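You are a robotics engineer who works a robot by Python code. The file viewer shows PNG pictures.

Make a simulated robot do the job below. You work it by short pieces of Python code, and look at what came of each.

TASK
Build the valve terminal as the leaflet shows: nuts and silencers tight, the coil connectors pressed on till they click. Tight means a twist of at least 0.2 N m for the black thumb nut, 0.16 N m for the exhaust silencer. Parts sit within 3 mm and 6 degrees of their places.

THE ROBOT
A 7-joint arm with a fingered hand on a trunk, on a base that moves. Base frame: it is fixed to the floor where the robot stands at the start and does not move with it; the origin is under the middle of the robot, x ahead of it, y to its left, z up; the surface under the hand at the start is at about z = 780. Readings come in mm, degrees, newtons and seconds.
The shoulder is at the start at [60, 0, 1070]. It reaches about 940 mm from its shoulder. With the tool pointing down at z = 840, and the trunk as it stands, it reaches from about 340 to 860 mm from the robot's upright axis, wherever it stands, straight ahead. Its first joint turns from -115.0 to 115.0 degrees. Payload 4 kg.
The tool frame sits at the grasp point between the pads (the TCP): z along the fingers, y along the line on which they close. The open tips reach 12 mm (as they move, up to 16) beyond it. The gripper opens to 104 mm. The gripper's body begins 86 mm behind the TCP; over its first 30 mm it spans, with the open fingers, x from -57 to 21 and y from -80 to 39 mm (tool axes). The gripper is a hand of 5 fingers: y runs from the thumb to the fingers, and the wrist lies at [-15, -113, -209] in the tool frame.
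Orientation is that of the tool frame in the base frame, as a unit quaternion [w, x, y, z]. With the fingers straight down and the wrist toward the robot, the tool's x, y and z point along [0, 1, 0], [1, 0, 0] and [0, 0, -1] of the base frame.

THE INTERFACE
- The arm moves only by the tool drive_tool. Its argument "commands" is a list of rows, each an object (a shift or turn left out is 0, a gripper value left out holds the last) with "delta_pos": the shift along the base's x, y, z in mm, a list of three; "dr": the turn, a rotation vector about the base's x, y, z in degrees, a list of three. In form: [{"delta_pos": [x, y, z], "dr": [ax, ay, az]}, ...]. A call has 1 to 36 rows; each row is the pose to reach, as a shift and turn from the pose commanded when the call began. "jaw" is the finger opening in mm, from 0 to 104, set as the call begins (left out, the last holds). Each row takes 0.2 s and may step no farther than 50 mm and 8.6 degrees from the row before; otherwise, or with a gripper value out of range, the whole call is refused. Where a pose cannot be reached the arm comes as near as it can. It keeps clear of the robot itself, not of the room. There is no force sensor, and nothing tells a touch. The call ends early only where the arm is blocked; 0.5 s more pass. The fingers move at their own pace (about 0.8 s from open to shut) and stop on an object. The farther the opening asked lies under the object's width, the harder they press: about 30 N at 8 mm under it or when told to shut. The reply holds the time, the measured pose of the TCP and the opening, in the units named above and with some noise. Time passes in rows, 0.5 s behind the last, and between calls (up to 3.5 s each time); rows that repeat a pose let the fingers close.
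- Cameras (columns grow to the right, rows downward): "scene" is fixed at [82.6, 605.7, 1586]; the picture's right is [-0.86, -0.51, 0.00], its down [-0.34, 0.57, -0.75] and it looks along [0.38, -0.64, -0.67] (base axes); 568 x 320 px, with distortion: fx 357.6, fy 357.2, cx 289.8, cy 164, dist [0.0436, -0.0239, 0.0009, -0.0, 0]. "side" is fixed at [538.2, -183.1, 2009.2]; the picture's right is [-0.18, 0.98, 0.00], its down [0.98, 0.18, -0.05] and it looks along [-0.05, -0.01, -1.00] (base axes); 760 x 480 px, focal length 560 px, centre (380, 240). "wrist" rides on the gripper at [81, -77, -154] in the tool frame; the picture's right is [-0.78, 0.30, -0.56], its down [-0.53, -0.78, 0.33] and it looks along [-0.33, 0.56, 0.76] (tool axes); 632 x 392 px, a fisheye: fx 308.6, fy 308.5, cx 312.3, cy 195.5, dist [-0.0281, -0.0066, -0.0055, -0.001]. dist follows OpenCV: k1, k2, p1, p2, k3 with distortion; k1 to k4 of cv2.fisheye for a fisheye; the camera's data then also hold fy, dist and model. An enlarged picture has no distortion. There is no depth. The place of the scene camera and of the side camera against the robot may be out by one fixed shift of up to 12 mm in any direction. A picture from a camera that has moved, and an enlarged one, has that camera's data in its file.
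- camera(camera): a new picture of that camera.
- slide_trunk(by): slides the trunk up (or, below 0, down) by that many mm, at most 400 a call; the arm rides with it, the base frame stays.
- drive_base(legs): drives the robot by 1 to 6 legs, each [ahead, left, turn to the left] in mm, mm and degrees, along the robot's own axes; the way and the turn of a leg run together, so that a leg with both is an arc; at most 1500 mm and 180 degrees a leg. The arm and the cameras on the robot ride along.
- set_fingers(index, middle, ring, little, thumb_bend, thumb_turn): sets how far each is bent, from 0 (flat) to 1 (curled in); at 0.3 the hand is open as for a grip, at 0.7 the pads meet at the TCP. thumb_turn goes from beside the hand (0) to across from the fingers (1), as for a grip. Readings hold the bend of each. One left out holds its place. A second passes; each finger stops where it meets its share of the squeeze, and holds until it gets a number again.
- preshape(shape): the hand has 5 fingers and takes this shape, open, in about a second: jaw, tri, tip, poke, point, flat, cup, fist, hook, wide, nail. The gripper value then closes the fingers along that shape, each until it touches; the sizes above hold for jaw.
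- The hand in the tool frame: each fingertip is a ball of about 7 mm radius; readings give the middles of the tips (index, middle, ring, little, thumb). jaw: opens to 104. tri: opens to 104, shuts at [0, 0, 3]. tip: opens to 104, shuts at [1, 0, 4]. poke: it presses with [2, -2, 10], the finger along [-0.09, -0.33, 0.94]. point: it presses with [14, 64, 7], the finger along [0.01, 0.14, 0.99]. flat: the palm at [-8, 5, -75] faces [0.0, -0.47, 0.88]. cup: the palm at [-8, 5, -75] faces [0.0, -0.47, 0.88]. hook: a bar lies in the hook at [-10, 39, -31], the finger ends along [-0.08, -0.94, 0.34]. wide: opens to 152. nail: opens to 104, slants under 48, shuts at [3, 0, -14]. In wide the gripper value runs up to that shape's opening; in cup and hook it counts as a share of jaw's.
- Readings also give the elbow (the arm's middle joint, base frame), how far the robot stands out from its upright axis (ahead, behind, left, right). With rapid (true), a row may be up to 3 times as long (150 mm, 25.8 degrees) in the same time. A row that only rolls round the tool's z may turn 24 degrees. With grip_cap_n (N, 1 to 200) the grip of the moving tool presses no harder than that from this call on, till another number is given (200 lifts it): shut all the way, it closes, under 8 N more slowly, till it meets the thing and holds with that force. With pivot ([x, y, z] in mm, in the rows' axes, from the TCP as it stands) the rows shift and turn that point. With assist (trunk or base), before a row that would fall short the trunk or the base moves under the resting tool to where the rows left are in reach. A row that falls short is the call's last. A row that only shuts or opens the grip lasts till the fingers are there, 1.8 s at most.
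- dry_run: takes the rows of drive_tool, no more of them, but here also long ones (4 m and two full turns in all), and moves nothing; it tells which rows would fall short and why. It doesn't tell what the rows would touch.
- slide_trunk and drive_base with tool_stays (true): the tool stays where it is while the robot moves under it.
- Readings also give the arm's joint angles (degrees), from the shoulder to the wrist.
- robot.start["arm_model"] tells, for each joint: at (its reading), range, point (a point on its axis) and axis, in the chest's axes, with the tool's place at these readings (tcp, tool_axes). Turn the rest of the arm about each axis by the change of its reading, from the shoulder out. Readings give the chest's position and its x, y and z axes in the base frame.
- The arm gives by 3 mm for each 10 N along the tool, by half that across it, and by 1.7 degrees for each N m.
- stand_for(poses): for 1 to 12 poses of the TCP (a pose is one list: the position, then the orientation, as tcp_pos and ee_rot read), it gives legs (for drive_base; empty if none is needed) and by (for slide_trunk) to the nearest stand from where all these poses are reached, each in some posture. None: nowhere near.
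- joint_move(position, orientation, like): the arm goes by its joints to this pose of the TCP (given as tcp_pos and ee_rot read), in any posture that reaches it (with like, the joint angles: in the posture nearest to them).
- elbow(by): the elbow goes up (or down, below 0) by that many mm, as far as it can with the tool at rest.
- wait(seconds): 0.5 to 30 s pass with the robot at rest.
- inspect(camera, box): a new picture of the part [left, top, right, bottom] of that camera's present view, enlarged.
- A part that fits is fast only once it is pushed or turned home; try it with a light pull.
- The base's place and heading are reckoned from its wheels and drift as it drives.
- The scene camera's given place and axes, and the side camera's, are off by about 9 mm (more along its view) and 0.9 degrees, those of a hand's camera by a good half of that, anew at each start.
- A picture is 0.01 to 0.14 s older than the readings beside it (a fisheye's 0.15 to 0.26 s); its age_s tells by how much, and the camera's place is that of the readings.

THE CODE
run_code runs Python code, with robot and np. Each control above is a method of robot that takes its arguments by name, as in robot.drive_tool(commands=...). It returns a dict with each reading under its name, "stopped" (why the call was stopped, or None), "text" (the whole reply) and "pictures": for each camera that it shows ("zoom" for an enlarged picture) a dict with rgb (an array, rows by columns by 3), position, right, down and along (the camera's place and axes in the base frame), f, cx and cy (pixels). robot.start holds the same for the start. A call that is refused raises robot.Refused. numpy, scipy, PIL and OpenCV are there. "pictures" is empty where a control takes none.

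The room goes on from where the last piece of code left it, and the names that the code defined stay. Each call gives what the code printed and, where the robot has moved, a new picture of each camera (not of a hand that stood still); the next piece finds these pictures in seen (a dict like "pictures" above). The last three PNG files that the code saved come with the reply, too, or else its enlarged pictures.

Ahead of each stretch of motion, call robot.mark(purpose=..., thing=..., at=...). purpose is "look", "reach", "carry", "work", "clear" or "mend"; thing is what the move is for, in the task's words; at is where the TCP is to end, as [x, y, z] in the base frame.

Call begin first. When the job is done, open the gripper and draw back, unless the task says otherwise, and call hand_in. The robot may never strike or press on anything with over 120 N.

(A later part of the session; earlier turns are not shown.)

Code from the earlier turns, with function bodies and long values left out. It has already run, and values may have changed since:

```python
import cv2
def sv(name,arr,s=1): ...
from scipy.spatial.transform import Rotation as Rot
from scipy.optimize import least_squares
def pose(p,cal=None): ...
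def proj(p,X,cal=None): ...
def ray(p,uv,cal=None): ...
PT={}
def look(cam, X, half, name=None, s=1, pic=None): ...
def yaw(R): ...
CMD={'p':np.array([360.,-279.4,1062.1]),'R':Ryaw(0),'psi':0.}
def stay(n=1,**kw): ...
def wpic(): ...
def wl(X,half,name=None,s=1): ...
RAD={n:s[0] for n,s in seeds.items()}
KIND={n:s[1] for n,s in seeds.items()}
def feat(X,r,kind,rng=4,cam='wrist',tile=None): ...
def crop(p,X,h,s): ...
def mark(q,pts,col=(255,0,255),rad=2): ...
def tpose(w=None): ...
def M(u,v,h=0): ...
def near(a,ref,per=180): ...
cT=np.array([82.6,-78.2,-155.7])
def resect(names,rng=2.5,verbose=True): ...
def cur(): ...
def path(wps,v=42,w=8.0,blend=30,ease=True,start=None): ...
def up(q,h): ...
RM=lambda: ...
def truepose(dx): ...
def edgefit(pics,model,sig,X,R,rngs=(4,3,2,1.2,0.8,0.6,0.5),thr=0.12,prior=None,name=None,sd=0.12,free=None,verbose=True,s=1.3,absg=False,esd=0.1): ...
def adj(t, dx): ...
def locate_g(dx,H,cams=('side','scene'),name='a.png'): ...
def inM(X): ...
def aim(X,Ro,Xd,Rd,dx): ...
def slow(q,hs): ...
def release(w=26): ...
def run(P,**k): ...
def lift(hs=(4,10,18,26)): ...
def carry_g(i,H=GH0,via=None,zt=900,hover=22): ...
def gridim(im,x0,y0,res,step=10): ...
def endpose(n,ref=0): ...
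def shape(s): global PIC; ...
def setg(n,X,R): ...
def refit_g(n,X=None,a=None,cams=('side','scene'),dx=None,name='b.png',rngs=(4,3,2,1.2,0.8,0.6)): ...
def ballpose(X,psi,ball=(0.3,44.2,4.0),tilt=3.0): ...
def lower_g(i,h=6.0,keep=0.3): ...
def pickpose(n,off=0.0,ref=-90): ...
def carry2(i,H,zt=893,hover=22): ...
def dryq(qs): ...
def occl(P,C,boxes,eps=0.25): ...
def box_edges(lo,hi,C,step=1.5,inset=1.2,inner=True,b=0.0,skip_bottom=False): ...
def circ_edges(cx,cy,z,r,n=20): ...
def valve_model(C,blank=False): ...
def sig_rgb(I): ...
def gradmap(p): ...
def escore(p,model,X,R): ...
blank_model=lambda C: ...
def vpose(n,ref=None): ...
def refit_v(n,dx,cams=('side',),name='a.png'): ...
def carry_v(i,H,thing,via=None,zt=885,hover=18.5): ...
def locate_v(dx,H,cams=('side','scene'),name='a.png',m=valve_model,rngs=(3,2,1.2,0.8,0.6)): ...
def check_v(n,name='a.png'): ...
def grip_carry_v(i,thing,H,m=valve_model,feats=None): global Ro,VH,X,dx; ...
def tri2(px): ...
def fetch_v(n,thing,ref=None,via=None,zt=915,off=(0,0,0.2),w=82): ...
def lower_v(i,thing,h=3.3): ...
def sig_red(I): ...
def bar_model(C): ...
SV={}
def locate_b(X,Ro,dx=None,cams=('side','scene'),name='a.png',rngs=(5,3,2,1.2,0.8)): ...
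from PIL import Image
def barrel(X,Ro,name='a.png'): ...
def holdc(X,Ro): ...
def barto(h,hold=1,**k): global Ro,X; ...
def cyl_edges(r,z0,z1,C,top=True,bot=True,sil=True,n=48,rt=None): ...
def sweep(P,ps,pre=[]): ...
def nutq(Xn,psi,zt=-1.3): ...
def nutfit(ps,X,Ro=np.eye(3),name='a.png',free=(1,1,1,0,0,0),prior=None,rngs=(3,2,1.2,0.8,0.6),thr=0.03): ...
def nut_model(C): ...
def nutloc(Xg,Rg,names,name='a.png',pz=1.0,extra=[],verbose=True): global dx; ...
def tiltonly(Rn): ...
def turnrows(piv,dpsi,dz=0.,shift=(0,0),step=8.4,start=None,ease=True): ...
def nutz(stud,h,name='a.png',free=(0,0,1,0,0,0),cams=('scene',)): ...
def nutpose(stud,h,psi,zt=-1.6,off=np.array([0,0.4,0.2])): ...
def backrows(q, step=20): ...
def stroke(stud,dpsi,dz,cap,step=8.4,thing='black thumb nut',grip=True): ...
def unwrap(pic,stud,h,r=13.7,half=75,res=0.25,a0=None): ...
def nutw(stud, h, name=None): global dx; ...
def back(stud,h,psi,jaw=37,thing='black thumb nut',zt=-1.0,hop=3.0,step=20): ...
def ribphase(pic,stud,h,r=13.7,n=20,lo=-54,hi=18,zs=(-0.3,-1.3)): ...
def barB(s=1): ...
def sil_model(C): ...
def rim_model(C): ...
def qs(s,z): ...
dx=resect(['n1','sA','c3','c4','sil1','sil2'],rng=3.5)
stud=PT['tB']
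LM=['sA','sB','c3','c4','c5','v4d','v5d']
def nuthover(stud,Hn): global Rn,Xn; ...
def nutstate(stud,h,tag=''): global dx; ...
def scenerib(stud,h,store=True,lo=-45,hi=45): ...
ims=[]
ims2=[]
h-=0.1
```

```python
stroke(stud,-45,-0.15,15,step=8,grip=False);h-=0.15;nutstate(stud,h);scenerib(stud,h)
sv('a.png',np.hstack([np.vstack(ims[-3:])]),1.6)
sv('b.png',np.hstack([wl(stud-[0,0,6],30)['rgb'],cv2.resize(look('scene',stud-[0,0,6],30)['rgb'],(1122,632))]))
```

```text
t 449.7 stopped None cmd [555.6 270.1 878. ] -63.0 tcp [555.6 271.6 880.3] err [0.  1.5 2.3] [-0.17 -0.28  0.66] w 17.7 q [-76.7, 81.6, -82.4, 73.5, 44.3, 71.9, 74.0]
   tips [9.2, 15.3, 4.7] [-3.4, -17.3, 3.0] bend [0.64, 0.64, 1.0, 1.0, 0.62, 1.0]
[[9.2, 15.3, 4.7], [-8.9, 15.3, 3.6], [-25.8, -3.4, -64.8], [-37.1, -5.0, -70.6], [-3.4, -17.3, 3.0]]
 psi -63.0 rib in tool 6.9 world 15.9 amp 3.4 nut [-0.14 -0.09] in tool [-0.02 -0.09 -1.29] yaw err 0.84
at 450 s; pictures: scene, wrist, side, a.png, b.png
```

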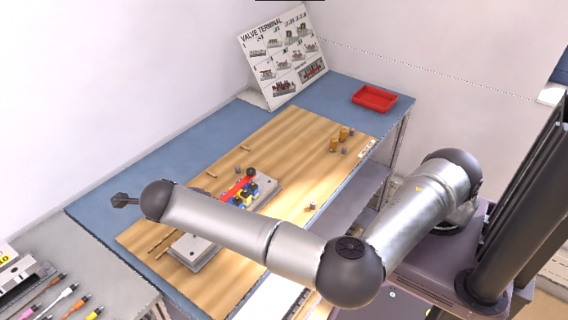

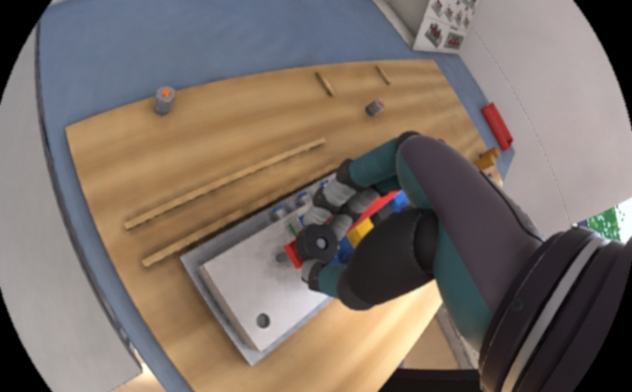

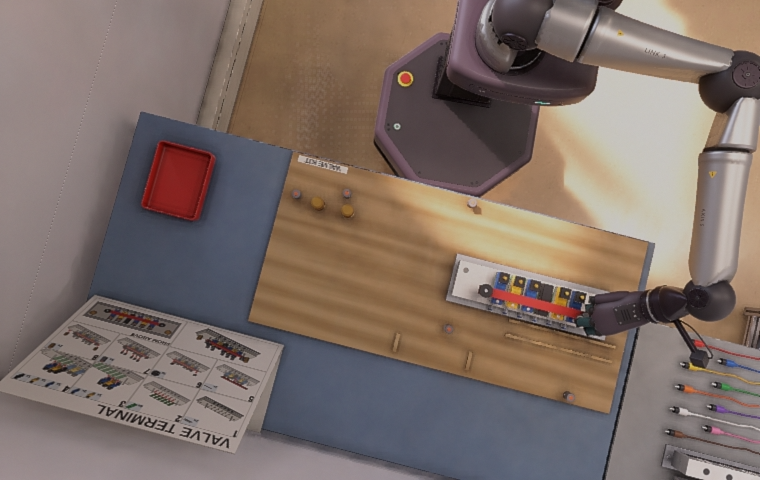

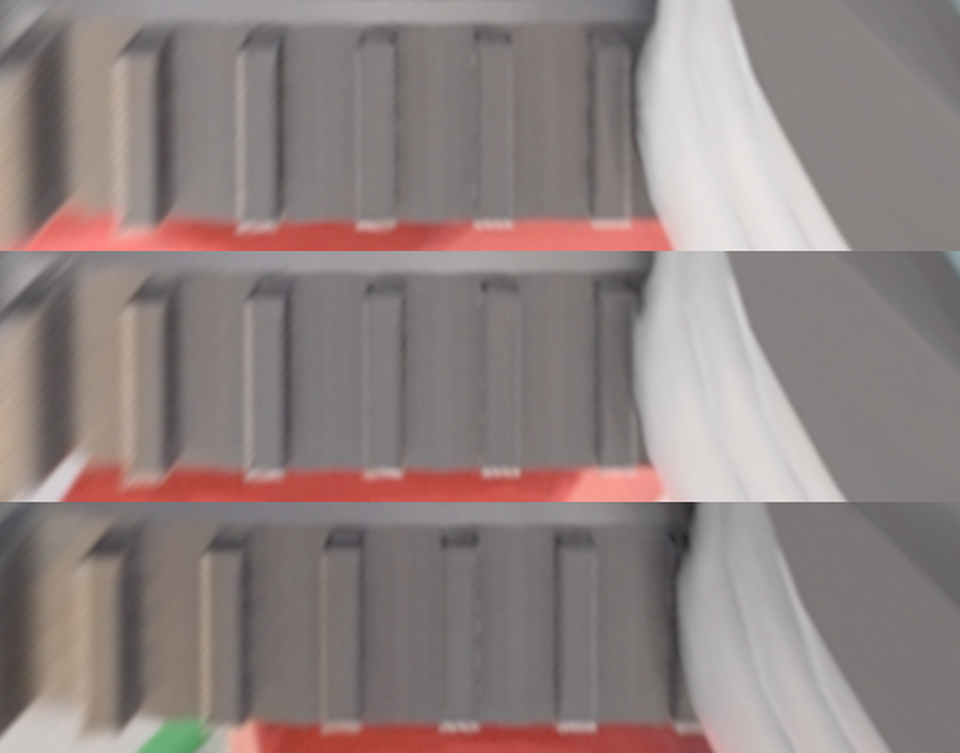

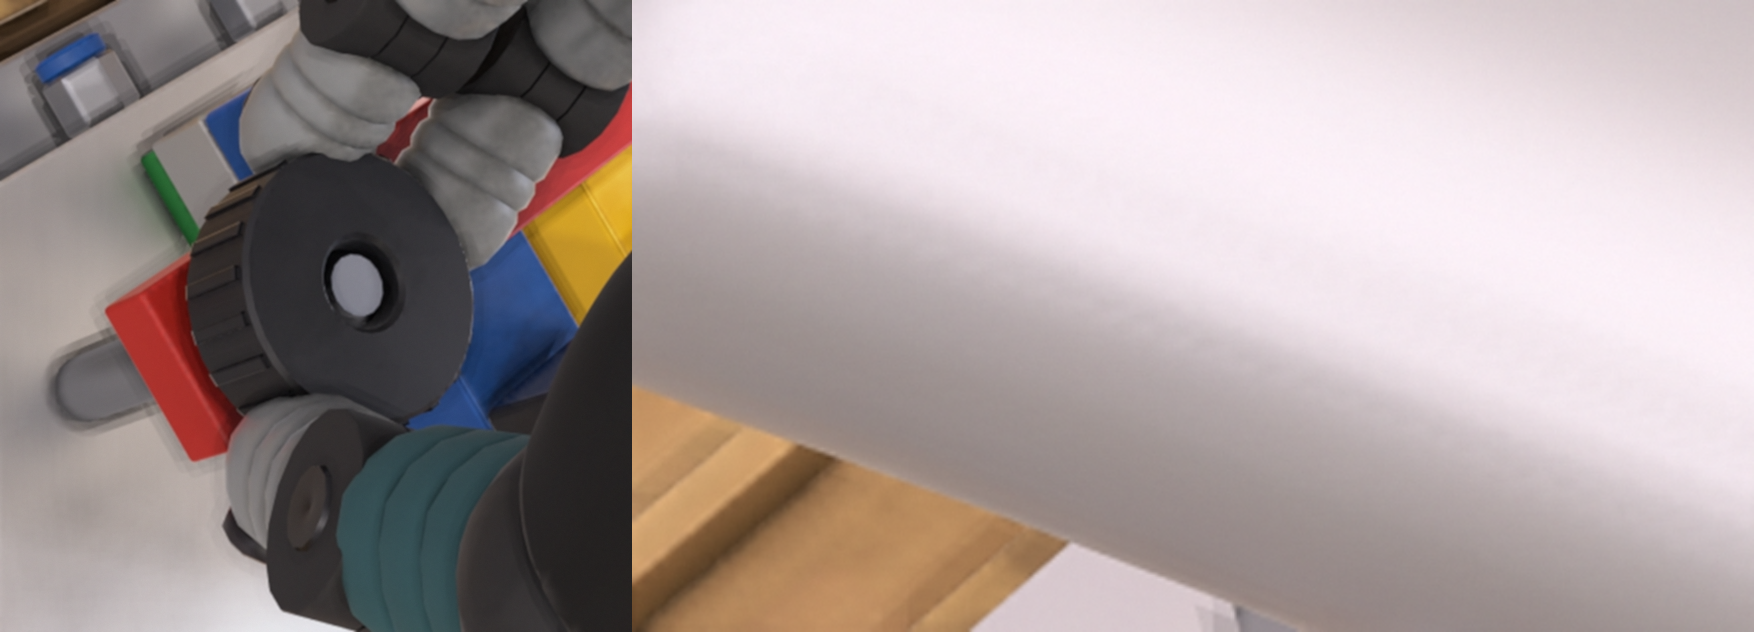

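```python
def resect2(names,rng=3.5,prior=(2,2,2,.15,.15,1.5)):
    w=wpic();ob=[]
    for n in names:
        u=proj(w,PT[n]); q=(PT[n]-pose(w)[0])@pose(w)[1]
        if not(15<u[0]<617 and 12<u[1]<380) or q[2]/np.linalg.norm(q)<0.5: continue
        X,r,e,sc,t=feat(PT[n],RAD[n],KIND[n],rng)
        if abs(r-RAD[n])<0.12*RAD[n]+0.1 and e<0.16 and sc>12: ob.append((n,ray(t,proj(t,X))[1]))
    p,R=tpose();return {n:d@R for n,d in ob}   # rays in the tool frame
def relyaw(o1,o2):
    # small motion of the tool between two sets of rays (same commanded pose)
    ns=[n for n in o1 if n in o2];R=CMD['R'];p=CMD['p'];C=p+R@cT
    D=np.array([np.linalg.norm(PT[n]-C) for n in ns]);Pw=C+np.array([o1[n] for n in ns])@R.T*D[:,None];d2=np.array([o2[n] for n in ns])@R.T
    def f(x):
        Rr=Rot.from_rotvec(np.radians(x[3:])).as_matrix()
        return np.concatenate([np.cross(Pw-(p+Rr@(C-p)+x[:3]),d2@Rr.T).ravel()/0.04,x/np.array([1.5,1.5,1.5,.3,.3,1.5])])
    o=least_squares(f,np.zeros(6));print(ns,'motion',o.x.round(2),'sd',np.sqrt(np.diag(np.linalg.inv(o.jac.T@o.jac))).round(2));return o.x
stroke(stud,-14,-0.03,20,step=5,grip=False);nutstate(stud,h)
o1=resect2(LM);print(o1.keys())
sv('a.png',np.hstack([np.vstack(ims[-3:])]),1.6)
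wl(stud-[0,0,6],30,'b.png')
```

```text
t 451.5 stopped None cmd [555.5 270.1 878. ] -77.0 tcp [558.1 272.3 879.4] err [2.6 2.2 1.4] [-0.21 -0.14  0.55] w 16.1 q [-72.0, 82.8, -82.7, 65.1, 43.3, 83.4, 87.5]
   tips [8.8, 13.3, 3.1] [1.5, -16.8, 3.1] bend [0.66, 0.63, 1.0, 1.0, 0.63, 1.0]
[[8.8, 13.3, 3.1], [-8.3, 17.2, 3.1], [-25.8, -3.4, -64.8], [-37.1, -5.0, -70.6], [1.5, -16.8, 3.1]]
 psi -77.0 rib in tool 0.8 world 13.8 amp 4.5 nut [-0.72  0.01] in tool [-1.96 -0.3  -1.68] yaw err 0.75
dict_keys(['sB', 'c4', 'c5'])
at 452 s; pictures: scene, wrist, side, a.png, b.png
```

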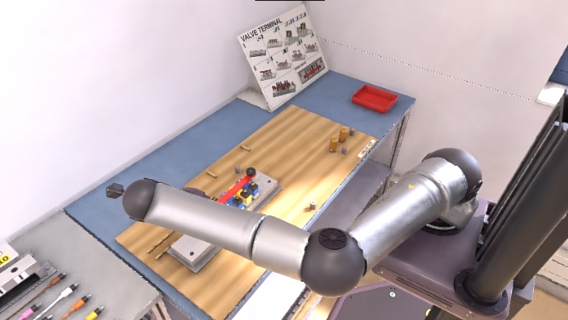

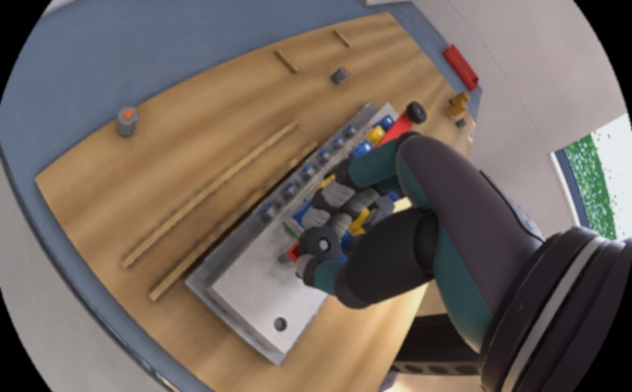

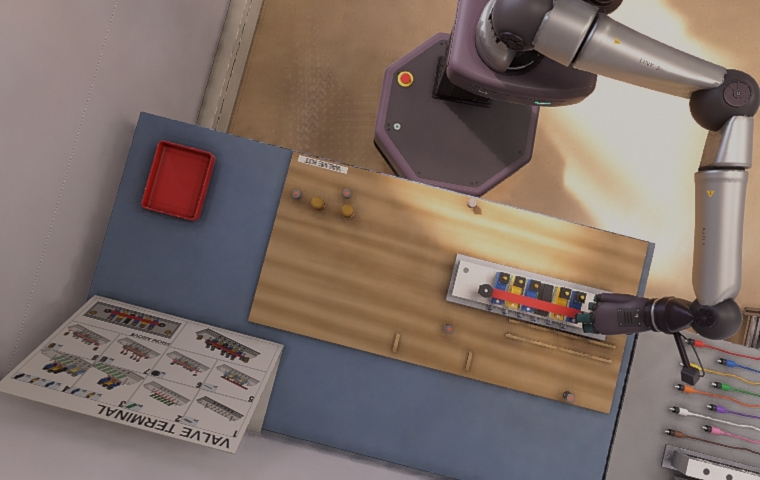

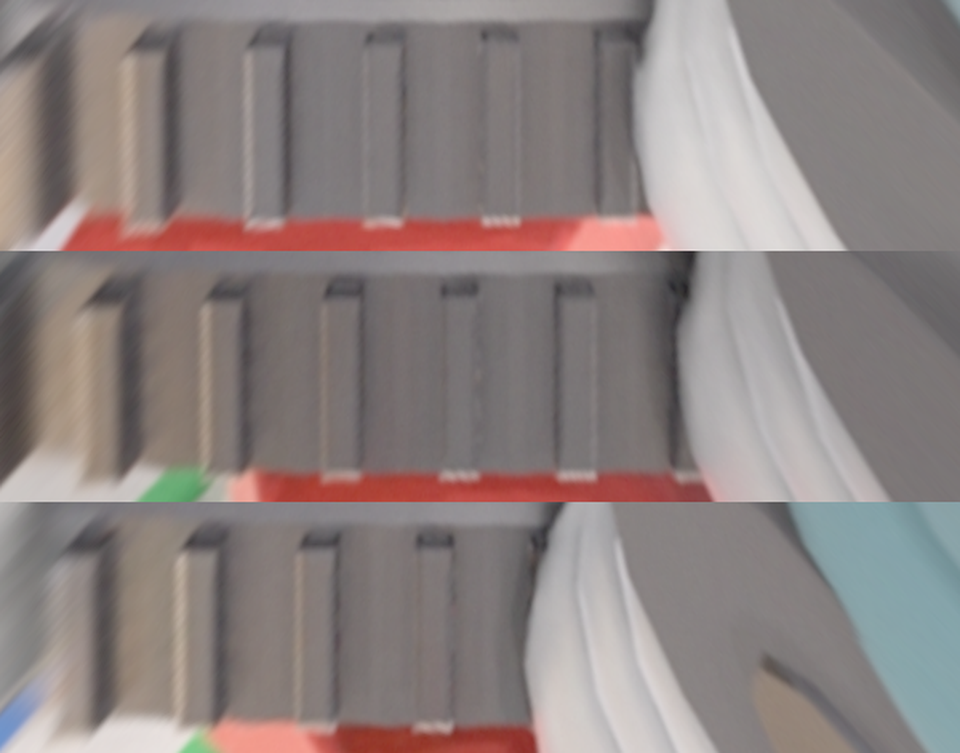

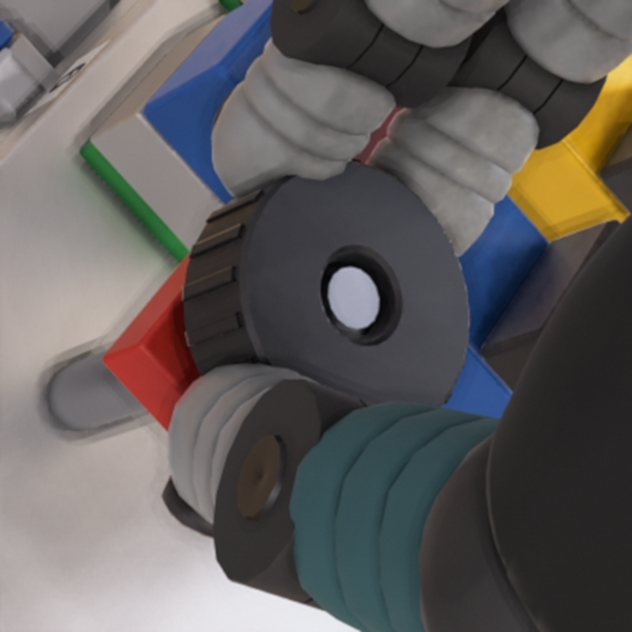

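```python
robot.mark(purpose='clear',thing='black thumb nut',at=[float(v) for v in CMD['p']])
stay(1,jaw=37);o2=resect2(LM);x=relyaw(o1,o2);print('torque ~',-x[5]/1.7);nutstate(stud,h)
sv('a.png',np.hstack([np.vstack(ims[-3:])]),1.6)
```

```text
t 453.0 stopped None cmd [555.5 270.1 878. ] -77.0 tcp [555.3 271.8 879.2] err [-0.2  1.7  1.2] [-0.24  0.09 -0.03] w 37.3 q [-72.0, 82.9, -82.6, 65.2, 43.4, 83.8, 87.8]
   tips [8.5, 25.8, 4.0] [0.9, -26.7, 2.4] bend [0.55, 0.56, 0.95, 0.96, 0.56, 1.0]
['sB', 'c4', 'c5'] motion [-2.42 -1.25 -0.53  0.01  0.14 -0.62] sd [0.17 0.04 0.17 0.02 0.09 0.02]
torque ~ 0.36724611916480954
 psi -77.0 rib in tool 2.7 world 15.7 amp 4.5 nut [-0.25 -0.06] in tool [ 0.59 -0.9  -1.99] yaw err 0.06
at 453 s; pictures: scene, wrist, side, a.png
```

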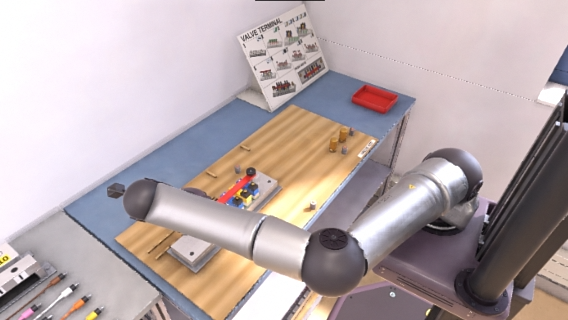

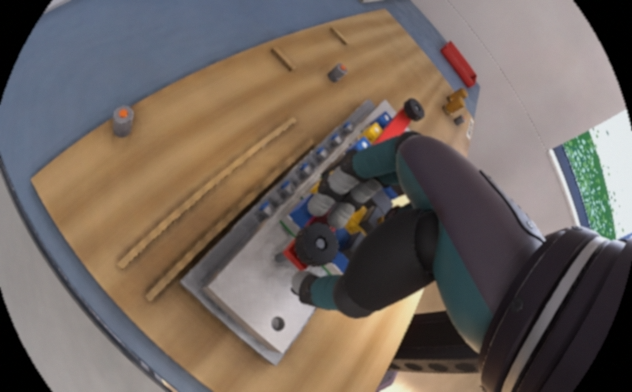

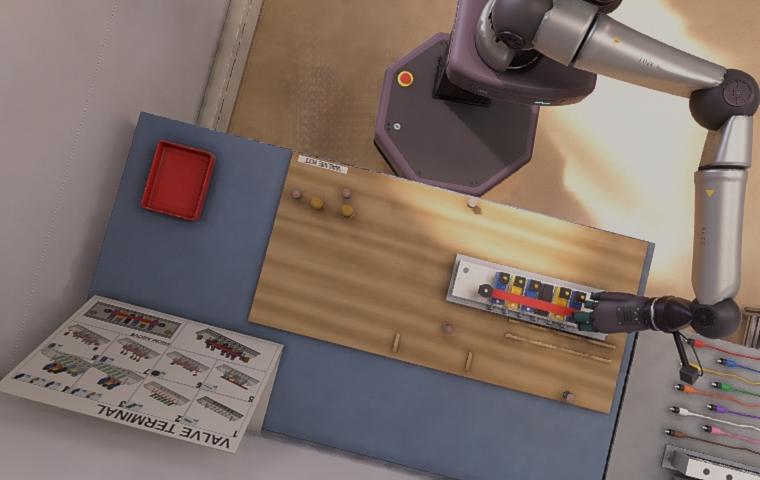

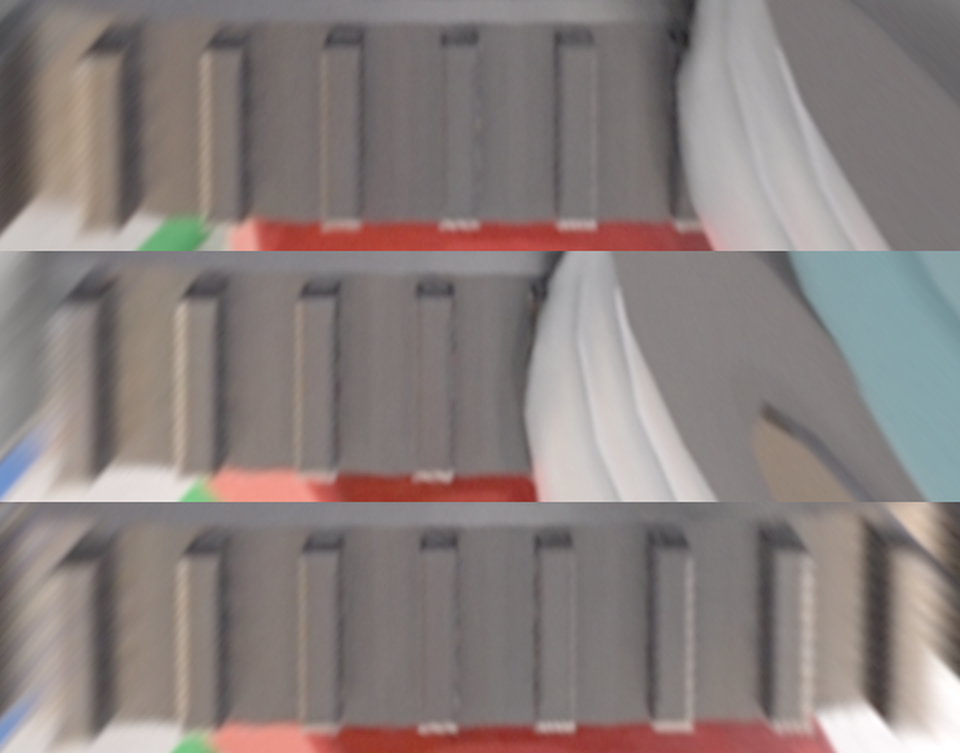

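```python
stud=PT['tA'];h=1.15;q=nutpose(stud,h,55,zt=-1.4);c=cur()
robot.mark(purpose='reach',thing='black thumb nut',at=[float(v) for v in q[:3]])
P=slow(c,(4,12));e=up(c,12)
m=up(c,36);m[:2]+=(q-c)[:2]*0.05;m[3]+=4;m2=up(q,36);m2[3]-=4
P+=path([m,m2,q],start=e,blend=22);run(P+[P[-1]],jaw=40)
LM=['sA','sB','c3','c4','c5','v0d','v1d','v2d','v4d','v5d'];ims=[];ims2=[];nutstate(stud,h);scenerib(stud,h)
stroke(stud,-72,-0.25,15,step=8);h=0.9;nutstate(stud,h);scenerib(stud,h)
sv('a.png',np.vstack(ims+ims2),1.4)
sv('b.png',np.hstack([wl(stud-[0,0,6],30)['rgb'],cv2.resize(look('scene',stud-[0,0,6],30)['rgb'],(1122,632))]))
```

```text
t 458.1 stopped None cmd [538.4  47.5 878.3] 55.0 tcp [538.1  48.9 880. ] err [-0.3  1.4  1.7] [-0.07  0.14 -0.28] w 39.0 q [5.3, 35.0, -2.3, 104.7, 61.8, 38.5, -111.4]
   tips [9.7, 27.1, 3.9] [0.2, -28.2, 2.8] bend [0.55, 0.55, 0.95, 0.96, 0.55, 1.0]
 psi 55.0 rib in tool 8.8 world 9.8 amp 3.6 nut [-0.34 -0.06] in tool [-0.02 -1.06 -0.92] yaw err -0.22
t 461.7 stopped None cmd [538.6  46.9 878. ] -17.0 tcp [538.   48.4 879.2] err [-0.6  1.5  1.2] [ 0.16 -0.02  0.49] w 16.7 q [-35.0, 32.3, -29.9, 116.2, 134.1, -3.0, -104.4]
   tips [8.9, 14.5, 3.7] [-3.6, -17.0, 3.2] bend [0.64, 0.64, 1.0, 1.0, 0.62, 1.0]
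[[8.9, 14.5, 3.7], [-7.7, 16.4, 4.6], [-24.8, -4.4, -66.3], [-36.6, -5.1, -70.5], [-3.6, -17.0, 3.2]]
 psi -17.0 rib in tool 0.0 world 1.0 amp 3.5 nut [-0.11 -0.25] in tool [ 0.43 -0.56 -2.32] yaw err 0.93
at 462 s; pictures: scene, wrist, side, a.png, b.png
```

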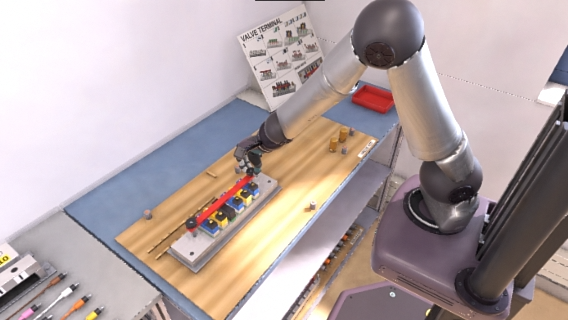

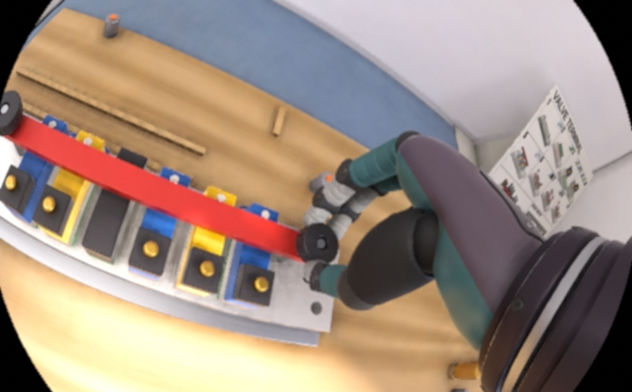

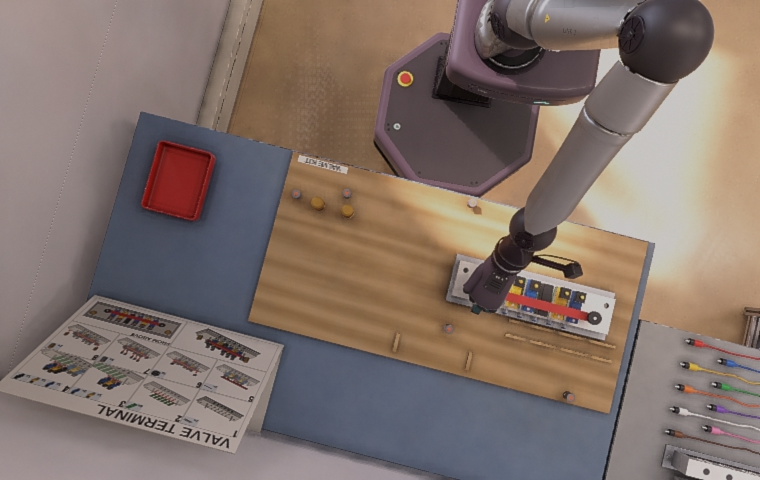

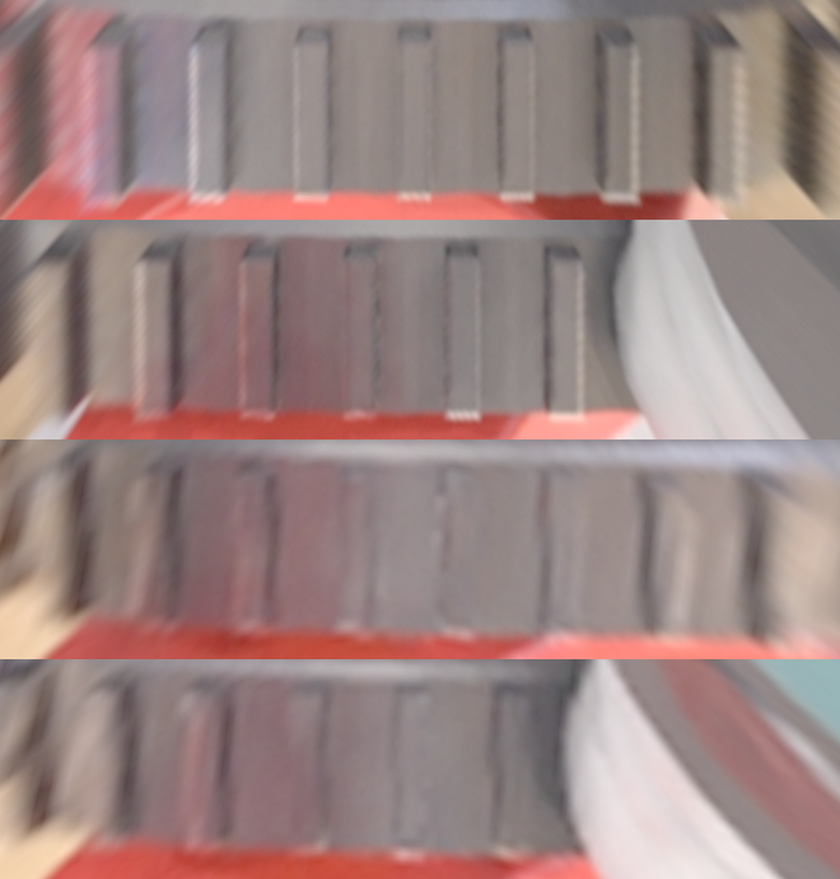

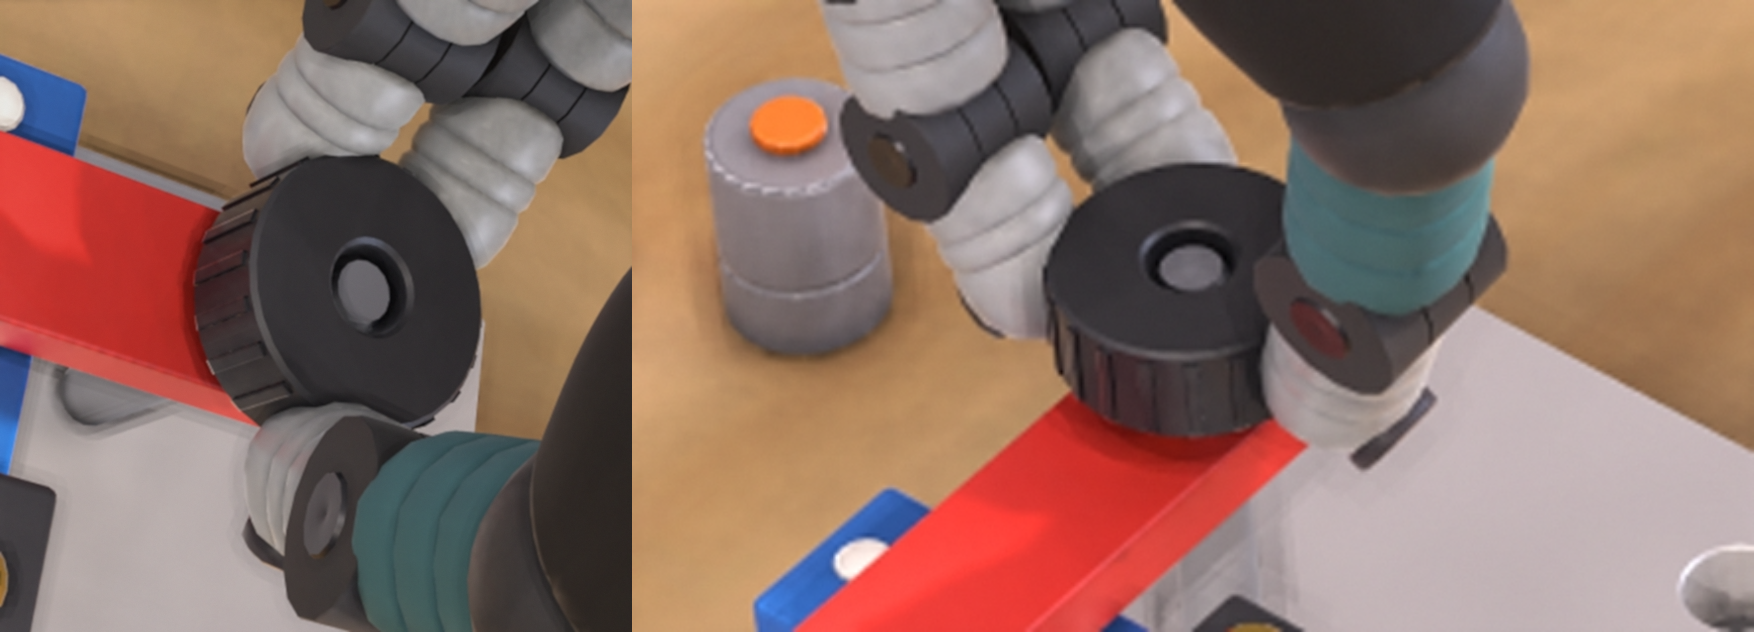

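```python
stroke(stud,-14,-0.03,20,step=5,grip=False);nutstate(stud,h);scenerib(stud,h)
o1=resect2(LM);print(o1.keys())
sv('a.png',np.vstack(ims[-2:]+ims2[-2:]),1.4)
```

```text
t 463.2 stopped None cmd [538.6  46.8 878. ] -31.0 tcp [537.9  48.6 879.4] err [-0.7  1.8  1.4] [-0.21  0.14  0.75] w 15.4 q [-40.5, 34.4, -32.4, 113.5, 139.1, -13.3, -94.6]
   tips [9.7, 15.6, 4.5] [-2.8, -17.4, 3.0] bend [0.64, 0.64, 1.0, 1.0, 0.63, 1.0]
[[9.7, 15.6, 4.5], [-9.1, 14.7, 4.1], [-24.8, -4.4, -66.3], [-36.6, -5.1, -70.5], [-2.8, -17.4, 3.0]]
 psi -31.0 rib in tool 1.0 world 6.0 amp 3.4 nut [ 0.37 -0.36] in tool [ 0.63 -0.19 -1.81] yaw err 1.48
dict_keys(['c4', 'c5', 'v0d', 'v1d', 'v2d', 'v4d', 'v5d'])
at 463 s; pictures: scene, wrist, side, a.png
```

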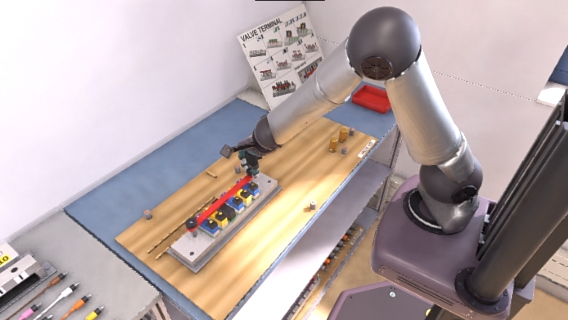

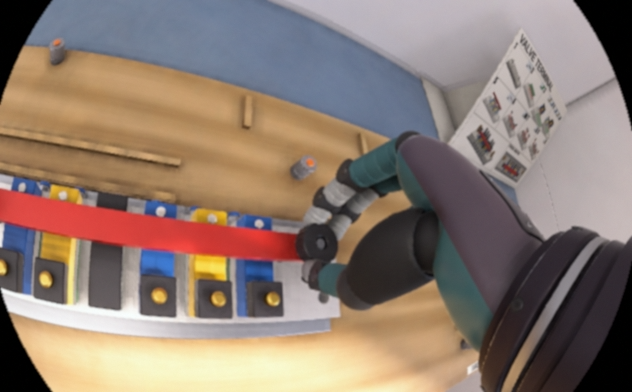

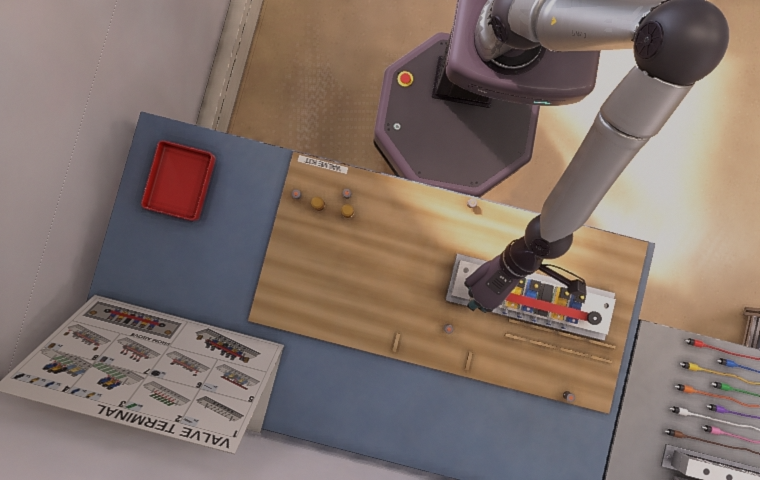

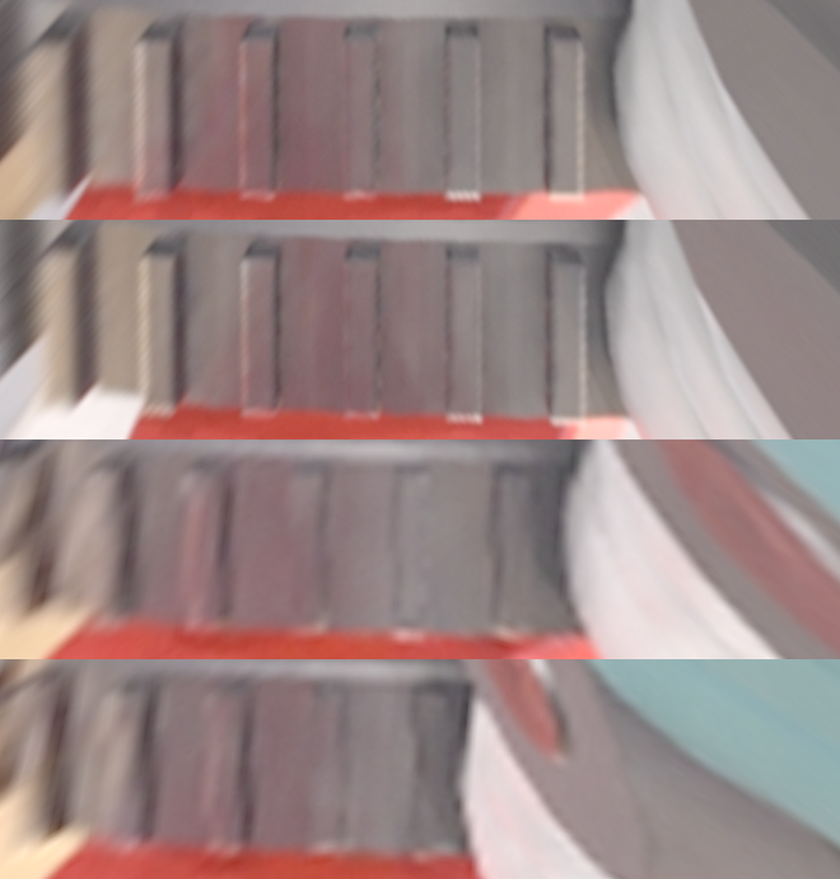

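```python
robot.mark(purpose='clear',thing='black thumb nut',at=[float(v) for v in CMD['p']])
stay(1,jaw=37);o2=resect2(LM);x=relyaw(o1,o2);print('torque ~',-x[5]/1.7);nutstate(stud,h);scenerib(stud,h)
sv('a.png',np.vstack(ims[-2:]+ims2[-2:]),1.4)
sv('b.png',np.hstack([wl(M(-48,-22,50),55)['rgb'],cv2.resize(look('scene',M(0,0,40),70)['rgb'],(1122,632))]))
```

```text
t 464.8 stopped None cmd [538.6  46.8 878. ] -31.0 tcp [538.   48.7 879.6] err [-0.6  1.9  1.6] [-0.11  0.2  -0.08] w 37.4 q [-40.6, 34.5, -32.4, 113.4, 139.5, -13.9, -94.3]
   tips [8.3, 26.0, 4.1] [0.5, -26.6, 3.1] bend [0.55, 0.56, 0.95, 0.96, 0.55, 1.0]
['c4', 'c5', 'v0d', 'v1d', 'v2d', 'v4d', 'v5d'] motion [ 0.2   0.41  0.29 -0.04 -0.05 -1.4 ] sd [0.03 0.03 0.06 0.02 0.02 0.01]
torque ~ 0.8238543134999061
 psi -31.0 rib in tool 0.2 world 5.2 amp 3.8 nut [ 0.07 -0.54] in tool [-0.01 -0.28 -1.51] yaw err 0.08
at 465 s; pictures: scene, wrist, side, a.png, b.png
```

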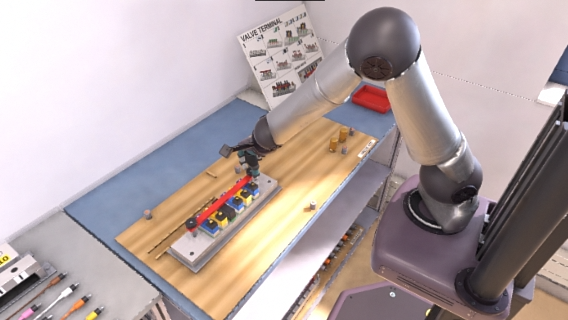

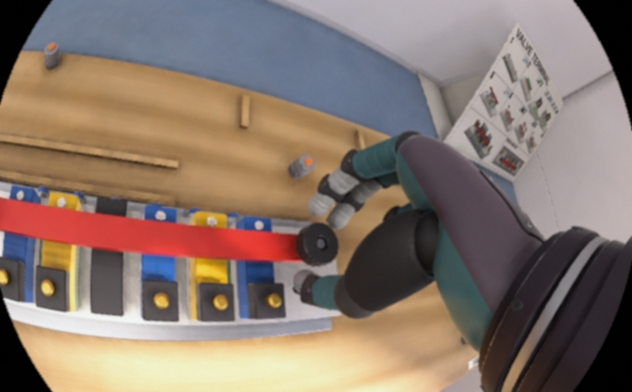

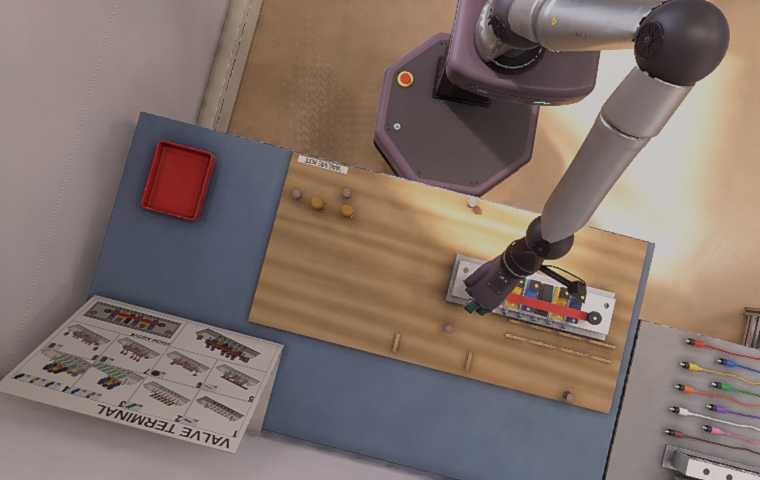

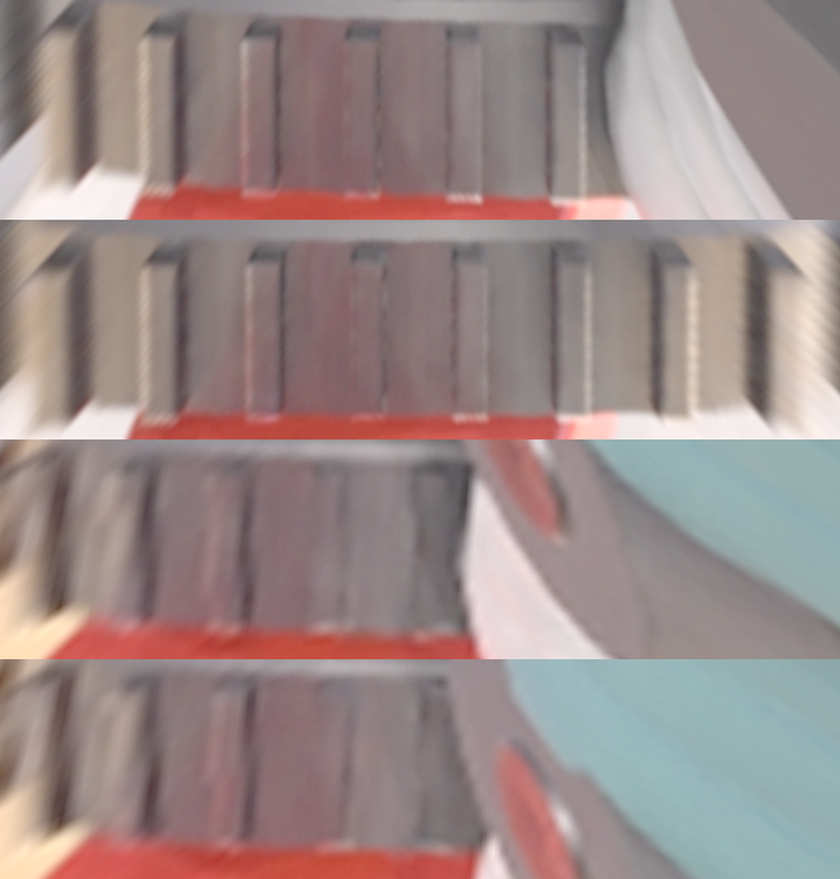

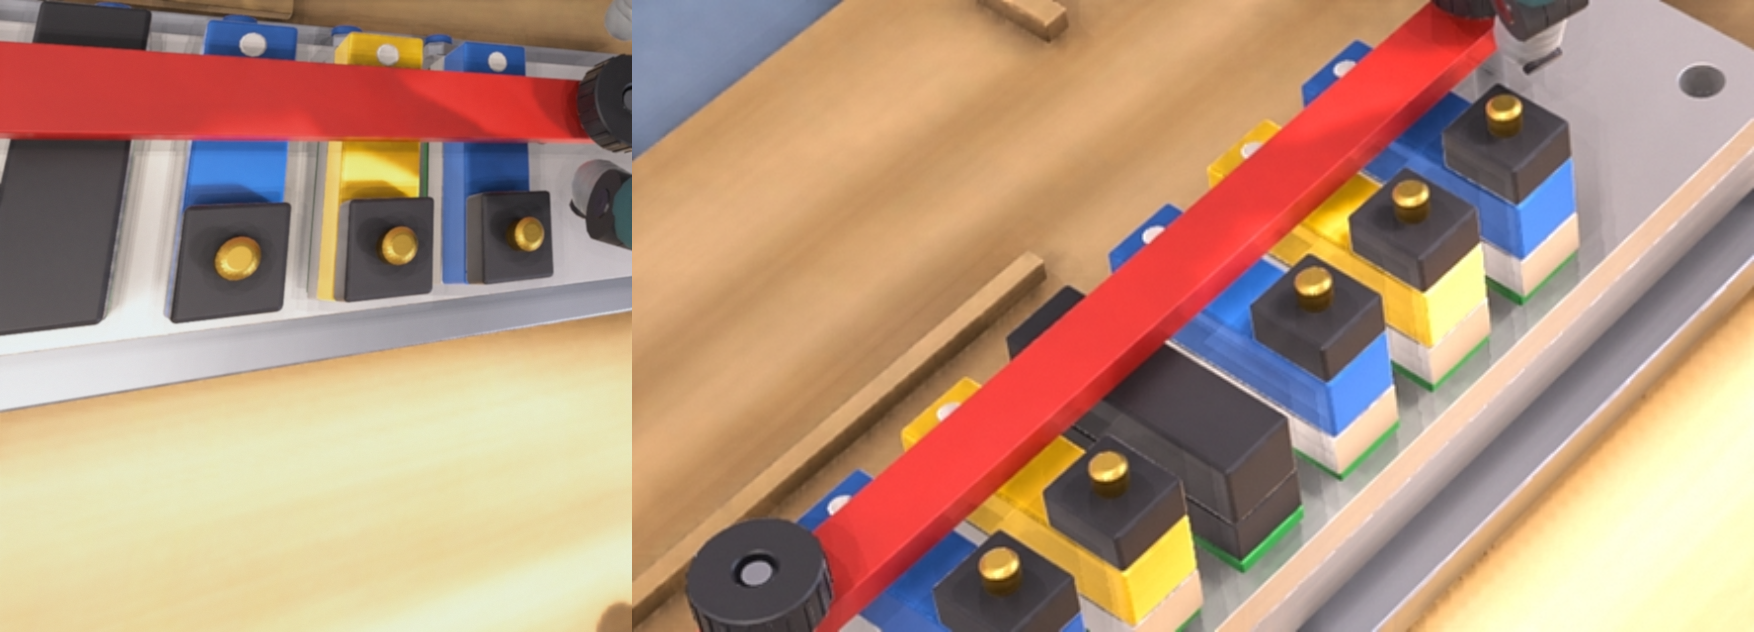

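```python
def pin_model(C):
    P,T,N=cyl_edges(4.0,-7.0,-1.0,C,top='back',bot=False,n=32)
    a,b,c=circ_edges(0,0,0,3.0,20);return np.array(P+a),np.array(T+b),np.array(N+c)
PIN={}
for i in(0,1,2,4,5):
    Xg=SV[i][0]+SV[i][1]@[-22,0,50]
    ps=[look('scene',Xg,9),look('side',Xg,9)]
    ims=[]
    Xp,_=edgefit(ps,pin_model,sig_rgb,Xg,np.eye(3),rngs=(2,1.2,0.8,0.6),thr=0.05,free=(1,1,1,0,0,0),name='p%d.png'%i,esd=0.08);PIN[i]=Xp;print(i,inM(Xg).round(2),inM(Xp).round(2))
sv('pins.png',np.vstack([cv2.resize(np.array(Image.open('p%d.png'%i)),(700,350)) for i in(0,2,5)]))
CD=dict(r=10.0,H=25.8,dot=1.0)
def con_model(C):
    P,T,N=cyl_edges(CD['r'],-CD['H'],-CD['dot']-0.3,C,top='back',bot=True,n=40)
    a,b,c=circ_edges(0,0,0,3.8,20);return np.array(P+a),np.array(T+b),np.array(N+c)
ims=[]
for p in[look('scene',PT['c4']-[0,0,12],18),look('scene',PT['c2']-[0,0,12],18),adj(wl(PT['c4']-[0,0,12],22),dx)]:
    Xc=min([PT['c4'],PT['c2']],key=lambda X_:np.linalg.norm(proj(p,X_)-np.array(p['rgb'].shape[1::-1])/2))
    hh=20*p['f']/np.linalg.norm(Xc-pose(p)[0]);q=crop(p,Xc-[0,0,12],hh,300/hh);ims.append(cv2.resize(mark(q,Xc+con_model(pose(p)[0]-Xc)[0],rad=1),(600,600)))
sv('con.png',np.hstack(ims))
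```

```text
fit [('scene', 37, 41, 0.265), ('side', 22, 41, 0.371)] e [0.02 0.03] sd [0.1  0.14 0.23]
0 [-80.09 -22.23  53.85] [-78.6  -22.49  56.9 ]
fit [('scene', 41, 41, 0.717), ('side', 41, 41, 0.216)] e [ 0.02 -0.07] sd [0.08 0.1  0.26]
1 [-47.83 -22.45  53.99] [-48.07 -22.64  54.92]
fit [('scene', 38, 41, 0.307), ('side', 41, 41, 0.289)] e [-0.03  0.04] sd [0.08 0.11 0.23]
2 [-15.74 -22.25  53.77] [-16.72 -21.72  55.14]
fit [('scene', 41, 41, 0.15), ('side', 37, 41, 0.319)] e [-0.02 -0.01] sd [0.1  0.09 0.19]
4 [ 47.71 -22.52  53.9 ] [ 47.2  -22.02  51.78]
fit [('scene', 41, 41, 0.151), ('side', 34, 41, 0.411)] e [-0.03 -0.06] sd [0.09 0.1  0.19]
5 [ 79.88 -22.04  53.71] [ 79.29 -22.69  52.92]
at 465 s; pictures: p5.png, pins.png, con.png
```

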